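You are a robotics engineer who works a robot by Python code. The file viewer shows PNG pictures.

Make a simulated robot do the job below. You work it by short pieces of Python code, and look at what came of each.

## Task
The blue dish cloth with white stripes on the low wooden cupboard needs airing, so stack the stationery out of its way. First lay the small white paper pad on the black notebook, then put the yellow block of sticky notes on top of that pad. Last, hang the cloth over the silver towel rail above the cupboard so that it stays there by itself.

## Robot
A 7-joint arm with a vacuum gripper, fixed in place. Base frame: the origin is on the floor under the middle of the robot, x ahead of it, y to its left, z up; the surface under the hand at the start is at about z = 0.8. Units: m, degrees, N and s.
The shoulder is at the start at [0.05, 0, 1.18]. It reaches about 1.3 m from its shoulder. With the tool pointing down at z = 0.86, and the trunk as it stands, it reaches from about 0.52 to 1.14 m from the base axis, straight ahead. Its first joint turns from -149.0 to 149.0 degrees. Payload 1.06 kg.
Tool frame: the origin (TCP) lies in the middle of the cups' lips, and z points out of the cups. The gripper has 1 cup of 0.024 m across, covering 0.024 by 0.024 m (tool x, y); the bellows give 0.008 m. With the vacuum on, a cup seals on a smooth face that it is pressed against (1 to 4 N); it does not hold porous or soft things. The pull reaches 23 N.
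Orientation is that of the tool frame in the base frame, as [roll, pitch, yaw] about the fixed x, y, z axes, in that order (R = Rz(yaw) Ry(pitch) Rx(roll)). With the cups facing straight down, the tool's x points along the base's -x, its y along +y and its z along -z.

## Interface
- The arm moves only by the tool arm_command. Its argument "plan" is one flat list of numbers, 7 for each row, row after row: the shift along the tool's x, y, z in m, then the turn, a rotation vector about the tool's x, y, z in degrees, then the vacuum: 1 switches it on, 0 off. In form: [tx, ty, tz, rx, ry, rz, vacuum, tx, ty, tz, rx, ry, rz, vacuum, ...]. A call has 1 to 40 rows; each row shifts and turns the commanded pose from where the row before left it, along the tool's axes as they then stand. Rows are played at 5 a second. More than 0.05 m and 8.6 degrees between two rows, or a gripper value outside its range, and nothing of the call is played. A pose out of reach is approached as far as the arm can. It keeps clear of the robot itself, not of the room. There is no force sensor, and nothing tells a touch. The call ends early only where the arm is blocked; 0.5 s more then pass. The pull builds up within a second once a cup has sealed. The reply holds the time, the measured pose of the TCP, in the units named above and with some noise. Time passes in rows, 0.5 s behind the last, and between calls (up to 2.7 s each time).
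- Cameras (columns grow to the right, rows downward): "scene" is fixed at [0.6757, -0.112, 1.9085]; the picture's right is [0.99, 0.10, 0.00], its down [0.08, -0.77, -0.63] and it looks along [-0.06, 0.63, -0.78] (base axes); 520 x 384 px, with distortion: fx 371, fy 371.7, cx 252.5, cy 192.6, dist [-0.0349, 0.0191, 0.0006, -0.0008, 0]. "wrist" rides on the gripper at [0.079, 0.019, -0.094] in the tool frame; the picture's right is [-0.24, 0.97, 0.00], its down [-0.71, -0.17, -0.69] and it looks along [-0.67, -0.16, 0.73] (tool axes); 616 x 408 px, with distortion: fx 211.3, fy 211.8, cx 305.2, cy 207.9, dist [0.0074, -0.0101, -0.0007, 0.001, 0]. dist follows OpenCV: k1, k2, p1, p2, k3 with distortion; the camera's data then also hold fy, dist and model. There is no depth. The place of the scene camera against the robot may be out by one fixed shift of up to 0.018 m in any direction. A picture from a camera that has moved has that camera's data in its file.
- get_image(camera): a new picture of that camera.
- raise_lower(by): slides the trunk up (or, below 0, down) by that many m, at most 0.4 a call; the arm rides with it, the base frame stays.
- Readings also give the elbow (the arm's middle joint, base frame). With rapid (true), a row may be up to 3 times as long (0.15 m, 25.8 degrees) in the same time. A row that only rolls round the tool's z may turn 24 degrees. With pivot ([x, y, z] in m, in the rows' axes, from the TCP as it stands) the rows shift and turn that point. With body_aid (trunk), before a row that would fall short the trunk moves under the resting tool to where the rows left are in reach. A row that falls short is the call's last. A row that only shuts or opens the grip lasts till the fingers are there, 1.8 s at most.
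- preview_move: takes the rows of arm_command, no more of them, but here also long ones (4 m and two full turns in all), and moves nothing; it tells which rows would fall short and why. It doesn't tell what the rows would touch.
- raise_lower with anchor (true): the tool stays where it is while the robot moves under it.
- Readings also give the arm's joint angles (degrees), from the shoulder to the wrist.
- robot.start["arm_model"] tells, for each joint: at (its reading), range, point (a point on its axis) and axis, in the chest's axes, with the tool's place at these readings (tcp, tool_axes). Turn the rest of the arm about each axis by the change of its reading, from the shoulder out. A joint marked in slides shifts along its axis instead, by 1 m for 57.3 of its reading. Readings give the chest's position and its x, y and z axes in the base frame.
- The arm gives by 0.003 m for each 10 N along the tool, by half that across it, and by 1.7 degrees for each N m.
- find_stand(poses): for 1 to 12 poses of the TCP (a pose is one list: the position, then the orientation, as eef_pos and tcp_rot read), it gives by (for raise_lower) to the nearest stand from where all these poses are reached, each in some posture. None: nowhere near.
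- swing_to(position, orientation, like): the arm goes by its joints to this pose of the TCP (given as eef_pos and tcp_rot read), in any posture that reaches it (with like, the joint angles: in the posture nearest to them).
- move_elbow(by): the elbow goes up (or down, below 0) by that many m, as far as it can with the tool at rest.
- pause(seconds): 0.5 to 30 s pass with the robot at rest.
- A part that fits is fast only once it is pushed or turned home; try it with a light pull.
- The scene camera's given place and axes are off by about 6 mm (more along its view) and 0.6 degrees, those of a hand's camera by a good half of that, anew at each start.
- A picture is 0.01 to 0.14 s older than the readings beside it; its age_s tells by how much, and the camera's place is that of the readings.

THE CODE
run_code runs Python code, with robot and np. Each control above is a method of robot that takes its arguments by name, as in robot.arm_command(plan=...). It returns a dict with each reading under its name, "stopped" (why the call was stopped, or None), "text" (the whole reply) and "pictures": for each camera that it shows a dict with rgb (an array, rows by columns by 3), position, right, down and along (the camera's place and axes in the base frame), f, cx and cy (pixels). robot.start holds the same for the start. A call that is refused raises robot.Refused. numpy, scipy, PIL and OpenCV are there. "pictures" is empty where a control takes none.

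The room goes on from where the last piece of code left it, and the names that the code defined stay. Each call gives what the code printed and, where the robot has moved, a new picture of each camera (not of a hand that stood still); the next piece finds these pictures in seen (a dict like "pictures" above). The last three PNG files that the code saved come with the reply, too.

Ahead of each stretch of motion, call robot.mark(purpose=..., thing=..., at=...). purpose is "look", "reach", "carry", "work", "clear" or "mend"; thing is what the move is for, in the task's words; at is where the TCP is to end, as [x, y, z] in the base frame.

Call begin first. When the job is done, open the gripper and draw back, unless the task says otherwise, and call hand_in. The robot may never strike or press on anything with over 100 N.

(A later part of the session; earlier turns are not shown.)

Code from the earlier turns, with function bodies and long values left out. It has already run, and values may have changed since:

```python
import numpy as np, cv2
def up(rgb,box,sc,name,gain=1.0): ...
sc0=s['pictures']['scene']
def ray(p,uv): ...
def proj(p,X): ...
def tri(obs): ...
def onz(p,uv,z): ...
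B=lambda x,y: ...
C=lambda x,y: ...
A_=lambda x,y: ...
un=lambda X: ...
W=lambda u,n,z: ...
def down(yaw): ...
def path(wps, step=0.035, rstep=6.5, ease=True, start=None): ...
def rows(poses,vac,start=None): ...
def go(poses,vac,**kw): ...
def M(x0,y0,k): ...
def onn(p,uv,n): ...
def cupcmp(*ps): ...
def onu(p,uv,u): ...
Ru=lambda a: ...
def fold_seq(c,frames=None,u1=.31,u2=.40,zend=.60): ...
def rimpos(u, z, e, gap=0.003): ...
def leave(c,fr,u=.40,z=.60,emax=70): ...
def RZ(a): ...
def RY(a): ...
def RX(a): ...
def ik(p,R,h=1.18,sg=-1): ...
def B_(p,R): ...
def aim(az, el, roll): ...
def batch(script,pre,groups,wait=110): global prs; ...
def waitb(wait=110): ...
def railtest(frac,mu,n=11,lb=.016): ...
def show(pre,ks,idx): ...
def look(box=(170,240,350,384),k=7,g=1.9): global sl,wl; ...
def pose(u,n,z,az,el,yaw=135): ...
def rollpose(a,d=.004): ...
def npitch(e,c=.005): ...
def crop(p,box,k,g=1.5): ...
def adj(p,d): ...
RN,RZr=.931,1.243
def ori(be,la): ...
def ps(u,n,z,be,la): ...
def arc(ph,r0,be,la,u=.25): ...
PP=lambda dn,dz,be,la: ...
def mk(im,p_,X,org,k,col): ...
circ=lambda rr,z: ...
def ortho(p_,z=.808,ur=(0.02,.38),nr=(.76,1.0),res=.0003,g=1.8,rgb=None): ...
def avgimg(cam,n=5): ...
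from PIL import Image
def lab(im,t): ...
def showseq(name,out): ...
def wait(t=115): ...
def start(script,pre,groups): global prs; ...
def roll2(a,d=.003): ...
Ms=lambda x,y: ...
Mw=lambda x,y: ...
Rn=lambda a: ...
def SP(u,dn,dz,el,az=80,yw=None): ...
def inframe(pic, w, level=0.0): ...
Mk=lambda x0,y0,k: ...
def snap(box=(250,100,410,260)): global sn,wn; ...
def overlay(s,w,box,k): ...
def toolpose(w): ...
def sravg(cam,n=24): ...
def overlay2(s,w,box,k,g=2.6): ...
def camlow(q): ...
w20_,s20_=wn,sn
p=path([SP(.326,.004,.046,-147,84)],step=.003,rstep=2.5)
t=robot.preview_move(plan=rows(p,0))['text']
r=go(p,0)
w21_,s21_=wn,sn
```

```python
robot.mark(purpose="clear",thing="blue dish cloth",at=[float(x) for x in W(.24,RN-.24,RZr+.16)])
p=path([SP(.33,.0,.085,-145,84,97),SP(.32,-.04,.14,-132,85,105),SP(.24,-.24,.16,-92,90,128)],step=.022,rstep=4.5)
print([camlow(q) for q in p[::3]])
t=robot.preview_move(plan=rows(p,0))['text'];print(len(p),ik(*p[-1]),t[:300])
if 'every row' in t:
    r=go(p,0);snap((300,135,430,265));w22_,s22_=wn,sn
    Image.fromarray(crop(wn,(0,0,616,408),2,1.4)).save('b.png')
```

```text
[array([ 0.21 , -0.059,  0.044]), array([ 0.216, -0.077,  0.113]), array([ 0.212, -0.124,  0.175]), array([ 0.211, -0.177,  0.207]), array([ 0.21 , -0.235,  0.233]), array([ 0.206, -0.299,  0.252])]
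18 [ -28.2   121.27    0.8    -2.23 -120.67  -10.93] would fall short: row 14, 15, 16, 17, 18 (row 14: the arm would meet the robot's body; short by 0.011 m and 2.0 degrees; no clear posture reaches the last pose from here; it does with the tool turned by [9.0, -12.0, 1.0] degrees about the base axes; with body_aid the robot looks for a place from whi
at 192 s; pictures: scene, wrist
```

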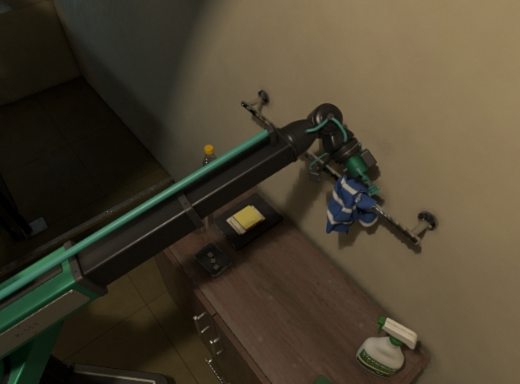

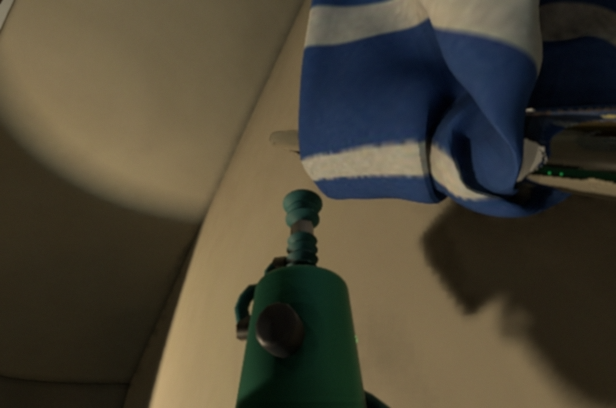

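```python
robot.mark(purpose="clear",thing="blue dish cloth",at=[float(x) for x in W(.21,RN-.22,RZr+.10)])
p=path([SP(.33,.0,.085,-145,84,97),SP(.315,-.045,.125,-136,79,101),SP(.21,-.22,.10,-112,62,110)],step=.022,rstep=4.5)
print([camlow(q) for q in p[::3]])
t=robot.preview_move(plan=rows(p,0))['text'];print(len(p),ik(*p[-1]),t[:300])
if 'every row' in t:
    r=go(p,0);snap((300,135,430,265));w22_,s22_=wn,sn
    Image.fromarray(crop(wn,(0,0,616,408),2,1.4)).save('b.png')
```

```text
[array([ 0.21 , -0.059,  0.044]), array([ 0.215, -0.086,  0.11 ]), array([ 0.201, -0.151,  0.139]), array([ 0.182, -0.213,  0.144]), array([ 0.158, -0.279,  0.139]), array([ 0.137, -0.327,  0.129])]
16 [-34.27 118.33   0.68 -13.78 -85.89   5.71] every row is in reach
t 196.0 stopped None pos [0.6489, 0.3535, 1.3419] err [-0.0023 -0.0008 -0.0011] rot err 0.17 q [-34.5, 118.3, 5.5, 5.6, -14.0, -85.9, 5.7]
at 196 s; pictures: scene, wrist, c.png, b.png
```

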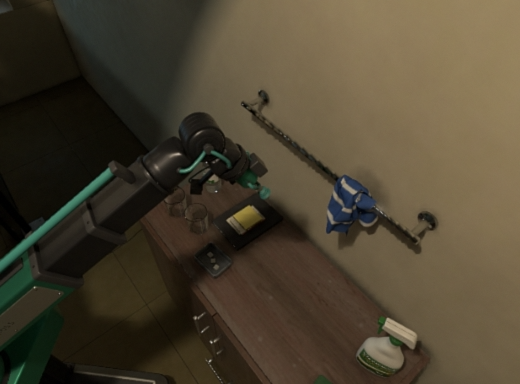

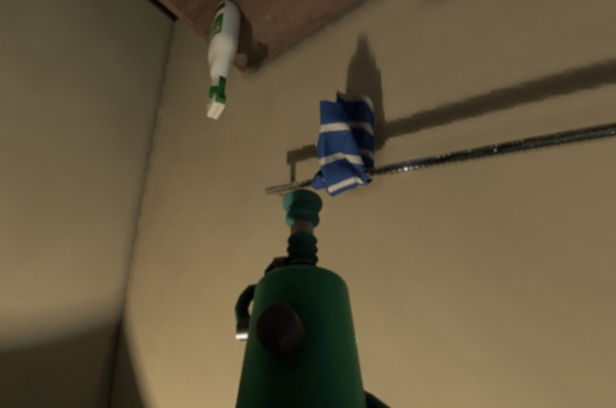

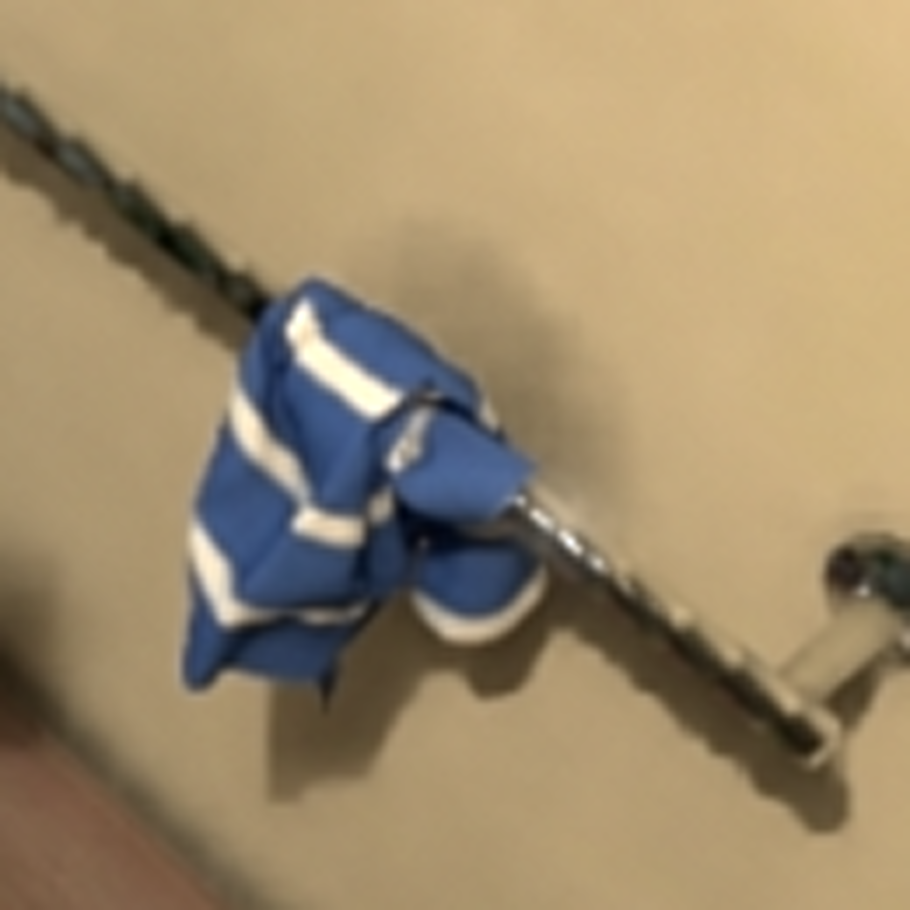

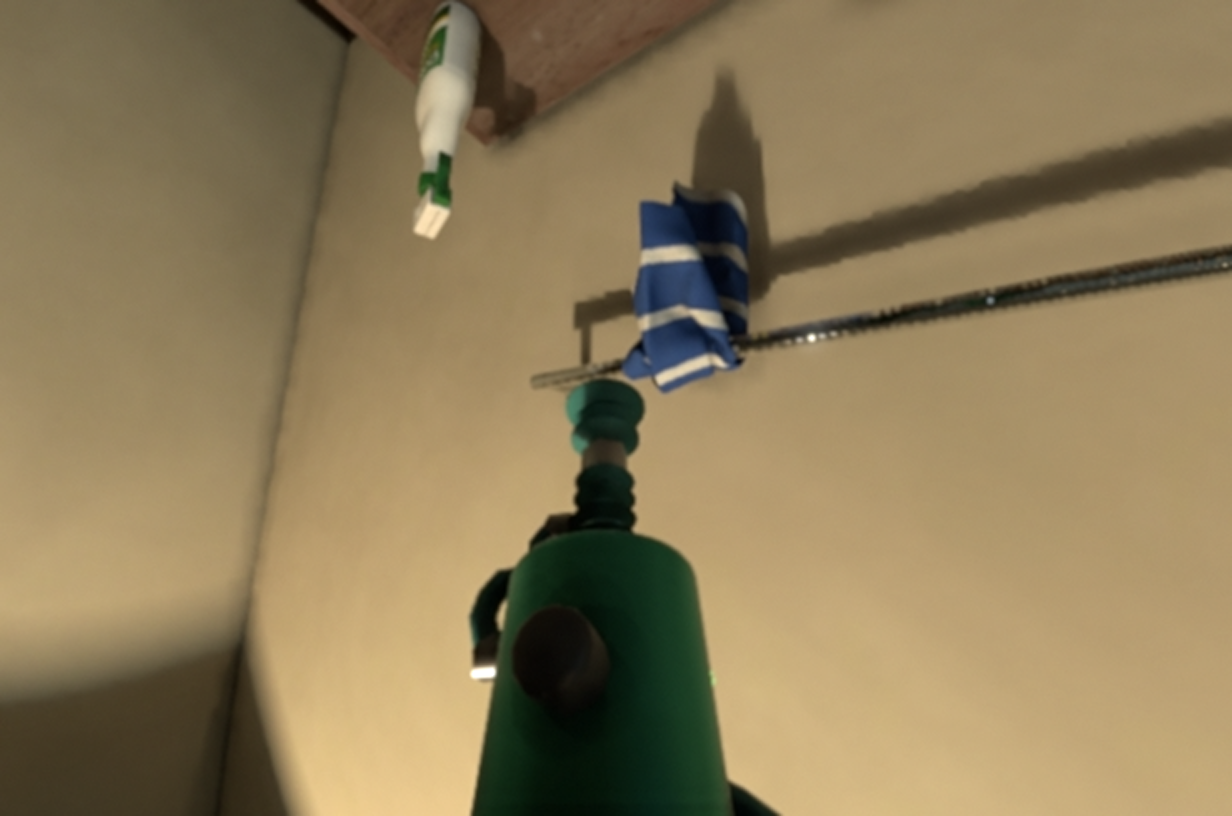

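```python
wa_=avgimg('wrist',6);sa_=avgimg('scene',8)
robot.pause(seconds=8)
wb_=avgimg('wrist',6);sb_=avgimg('scene',8)
Image.fromarray(np.hstack([crop(x,(290,70,400,215),5,1.7) for x in (w22_,wa_,wb_)])).save('a.png')
Image.fromarray(np.hstack([crop(x,(318,165,390,245),6,1.7) for x in (s21_,s22_,sb_)])).save('b.png')
Image.fromarray(np.hstack([crop(x,(130,130,440,384),3,1.7) for x in (sc0,sb_)])).save('c.png')
```

```text
at 204 s; pictures: scene, wrist, a.png, b.png, c.png
```

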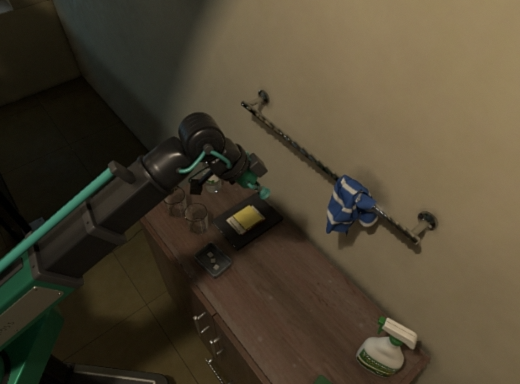

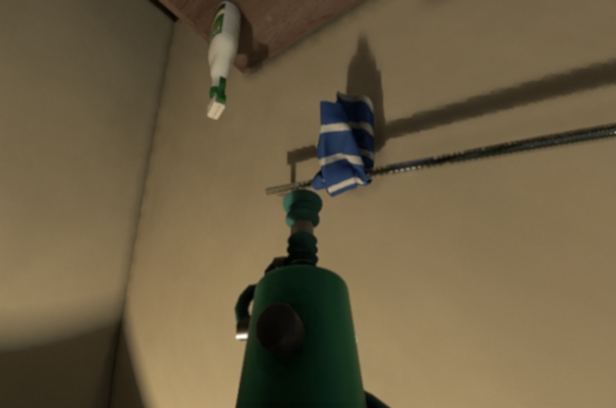

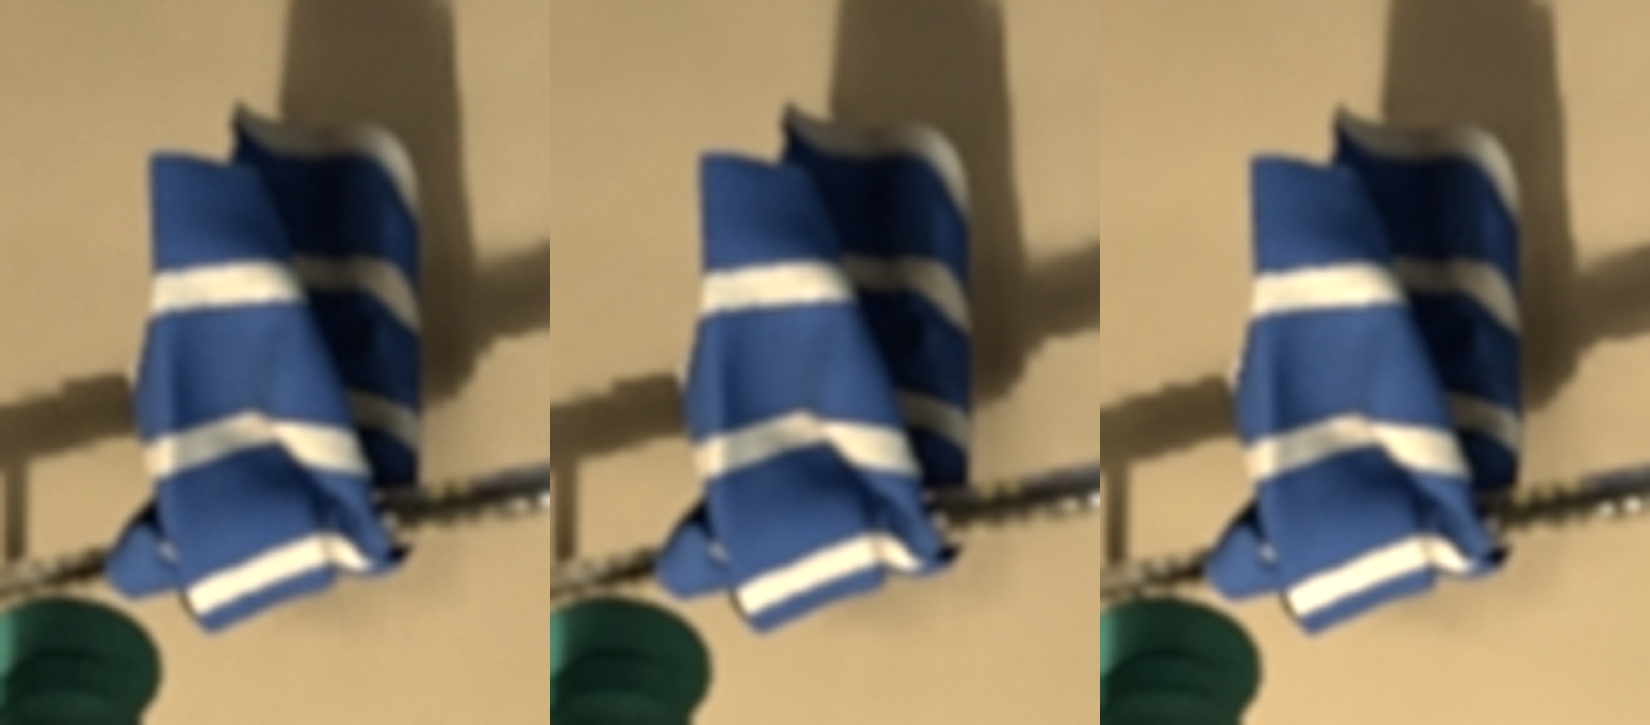

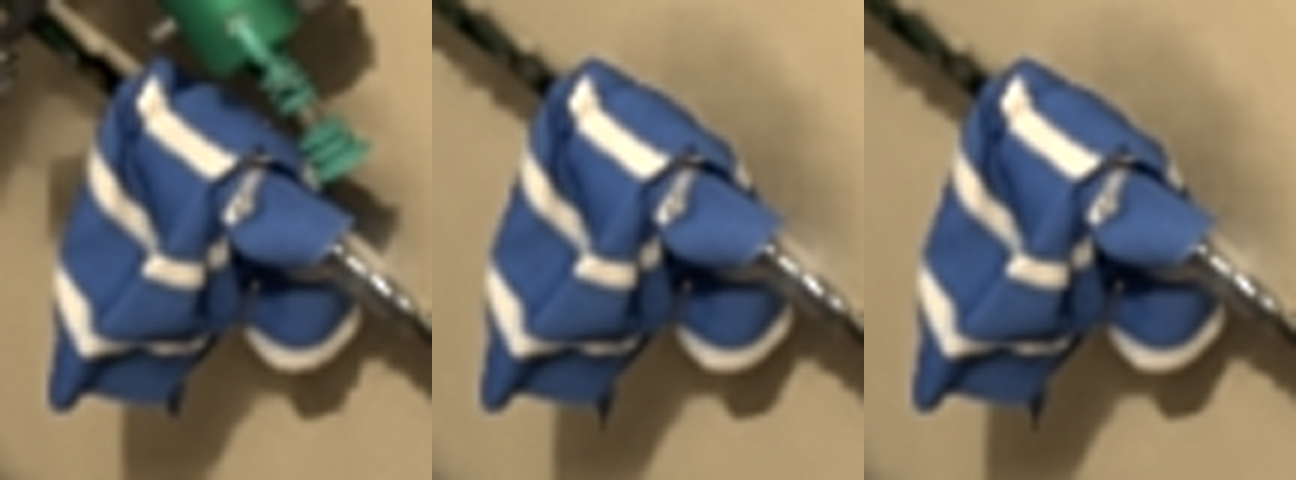

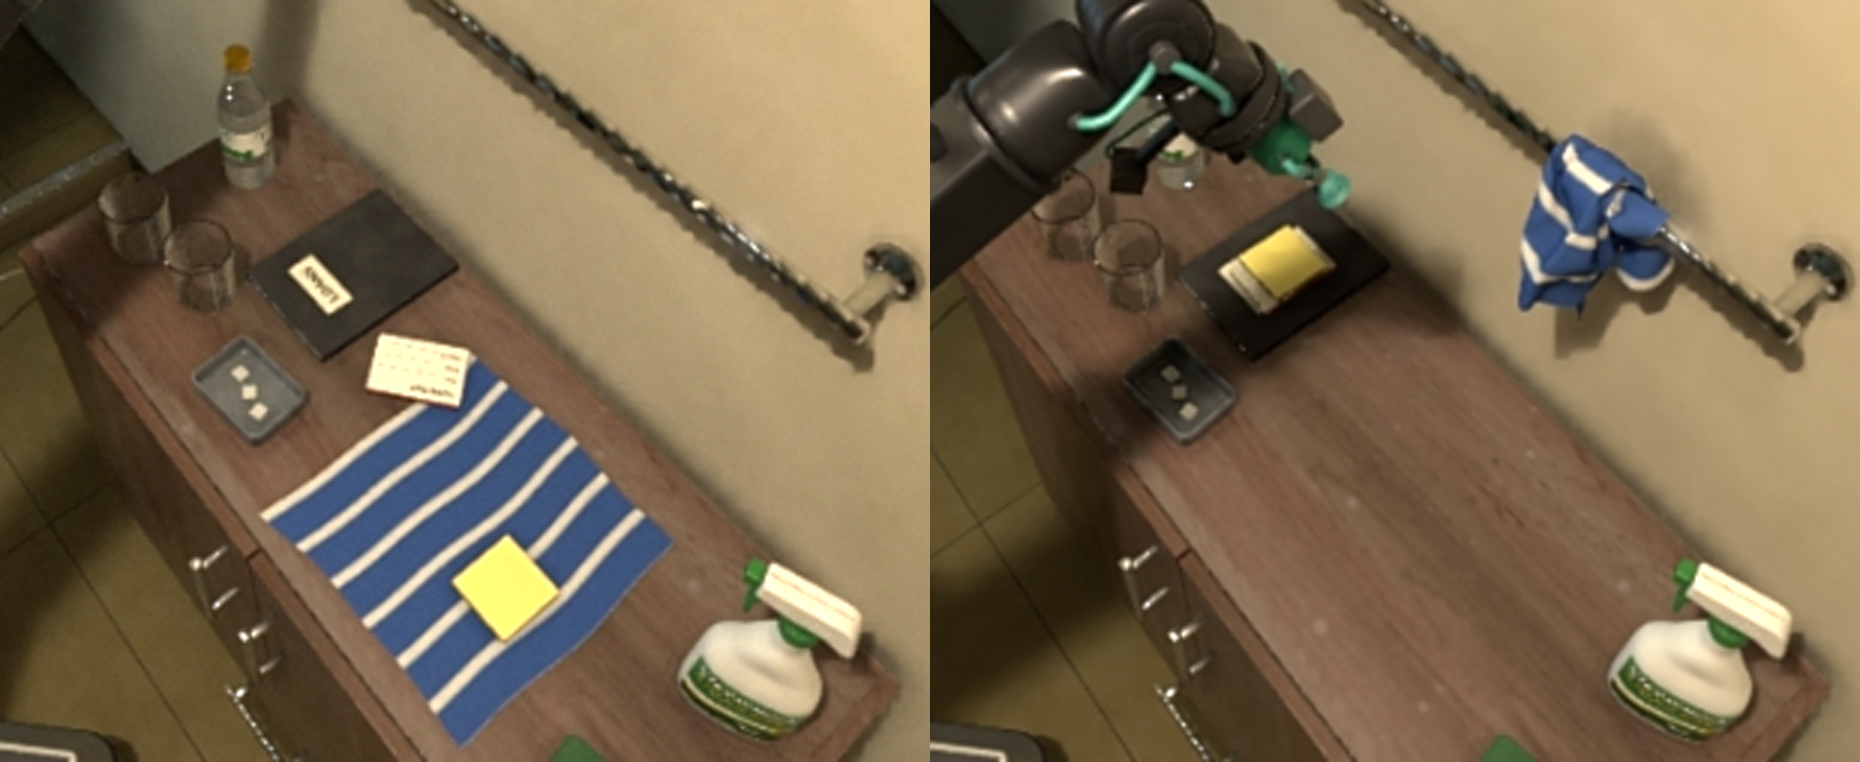

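Request:
hand_in()

```text
Handed in.
```

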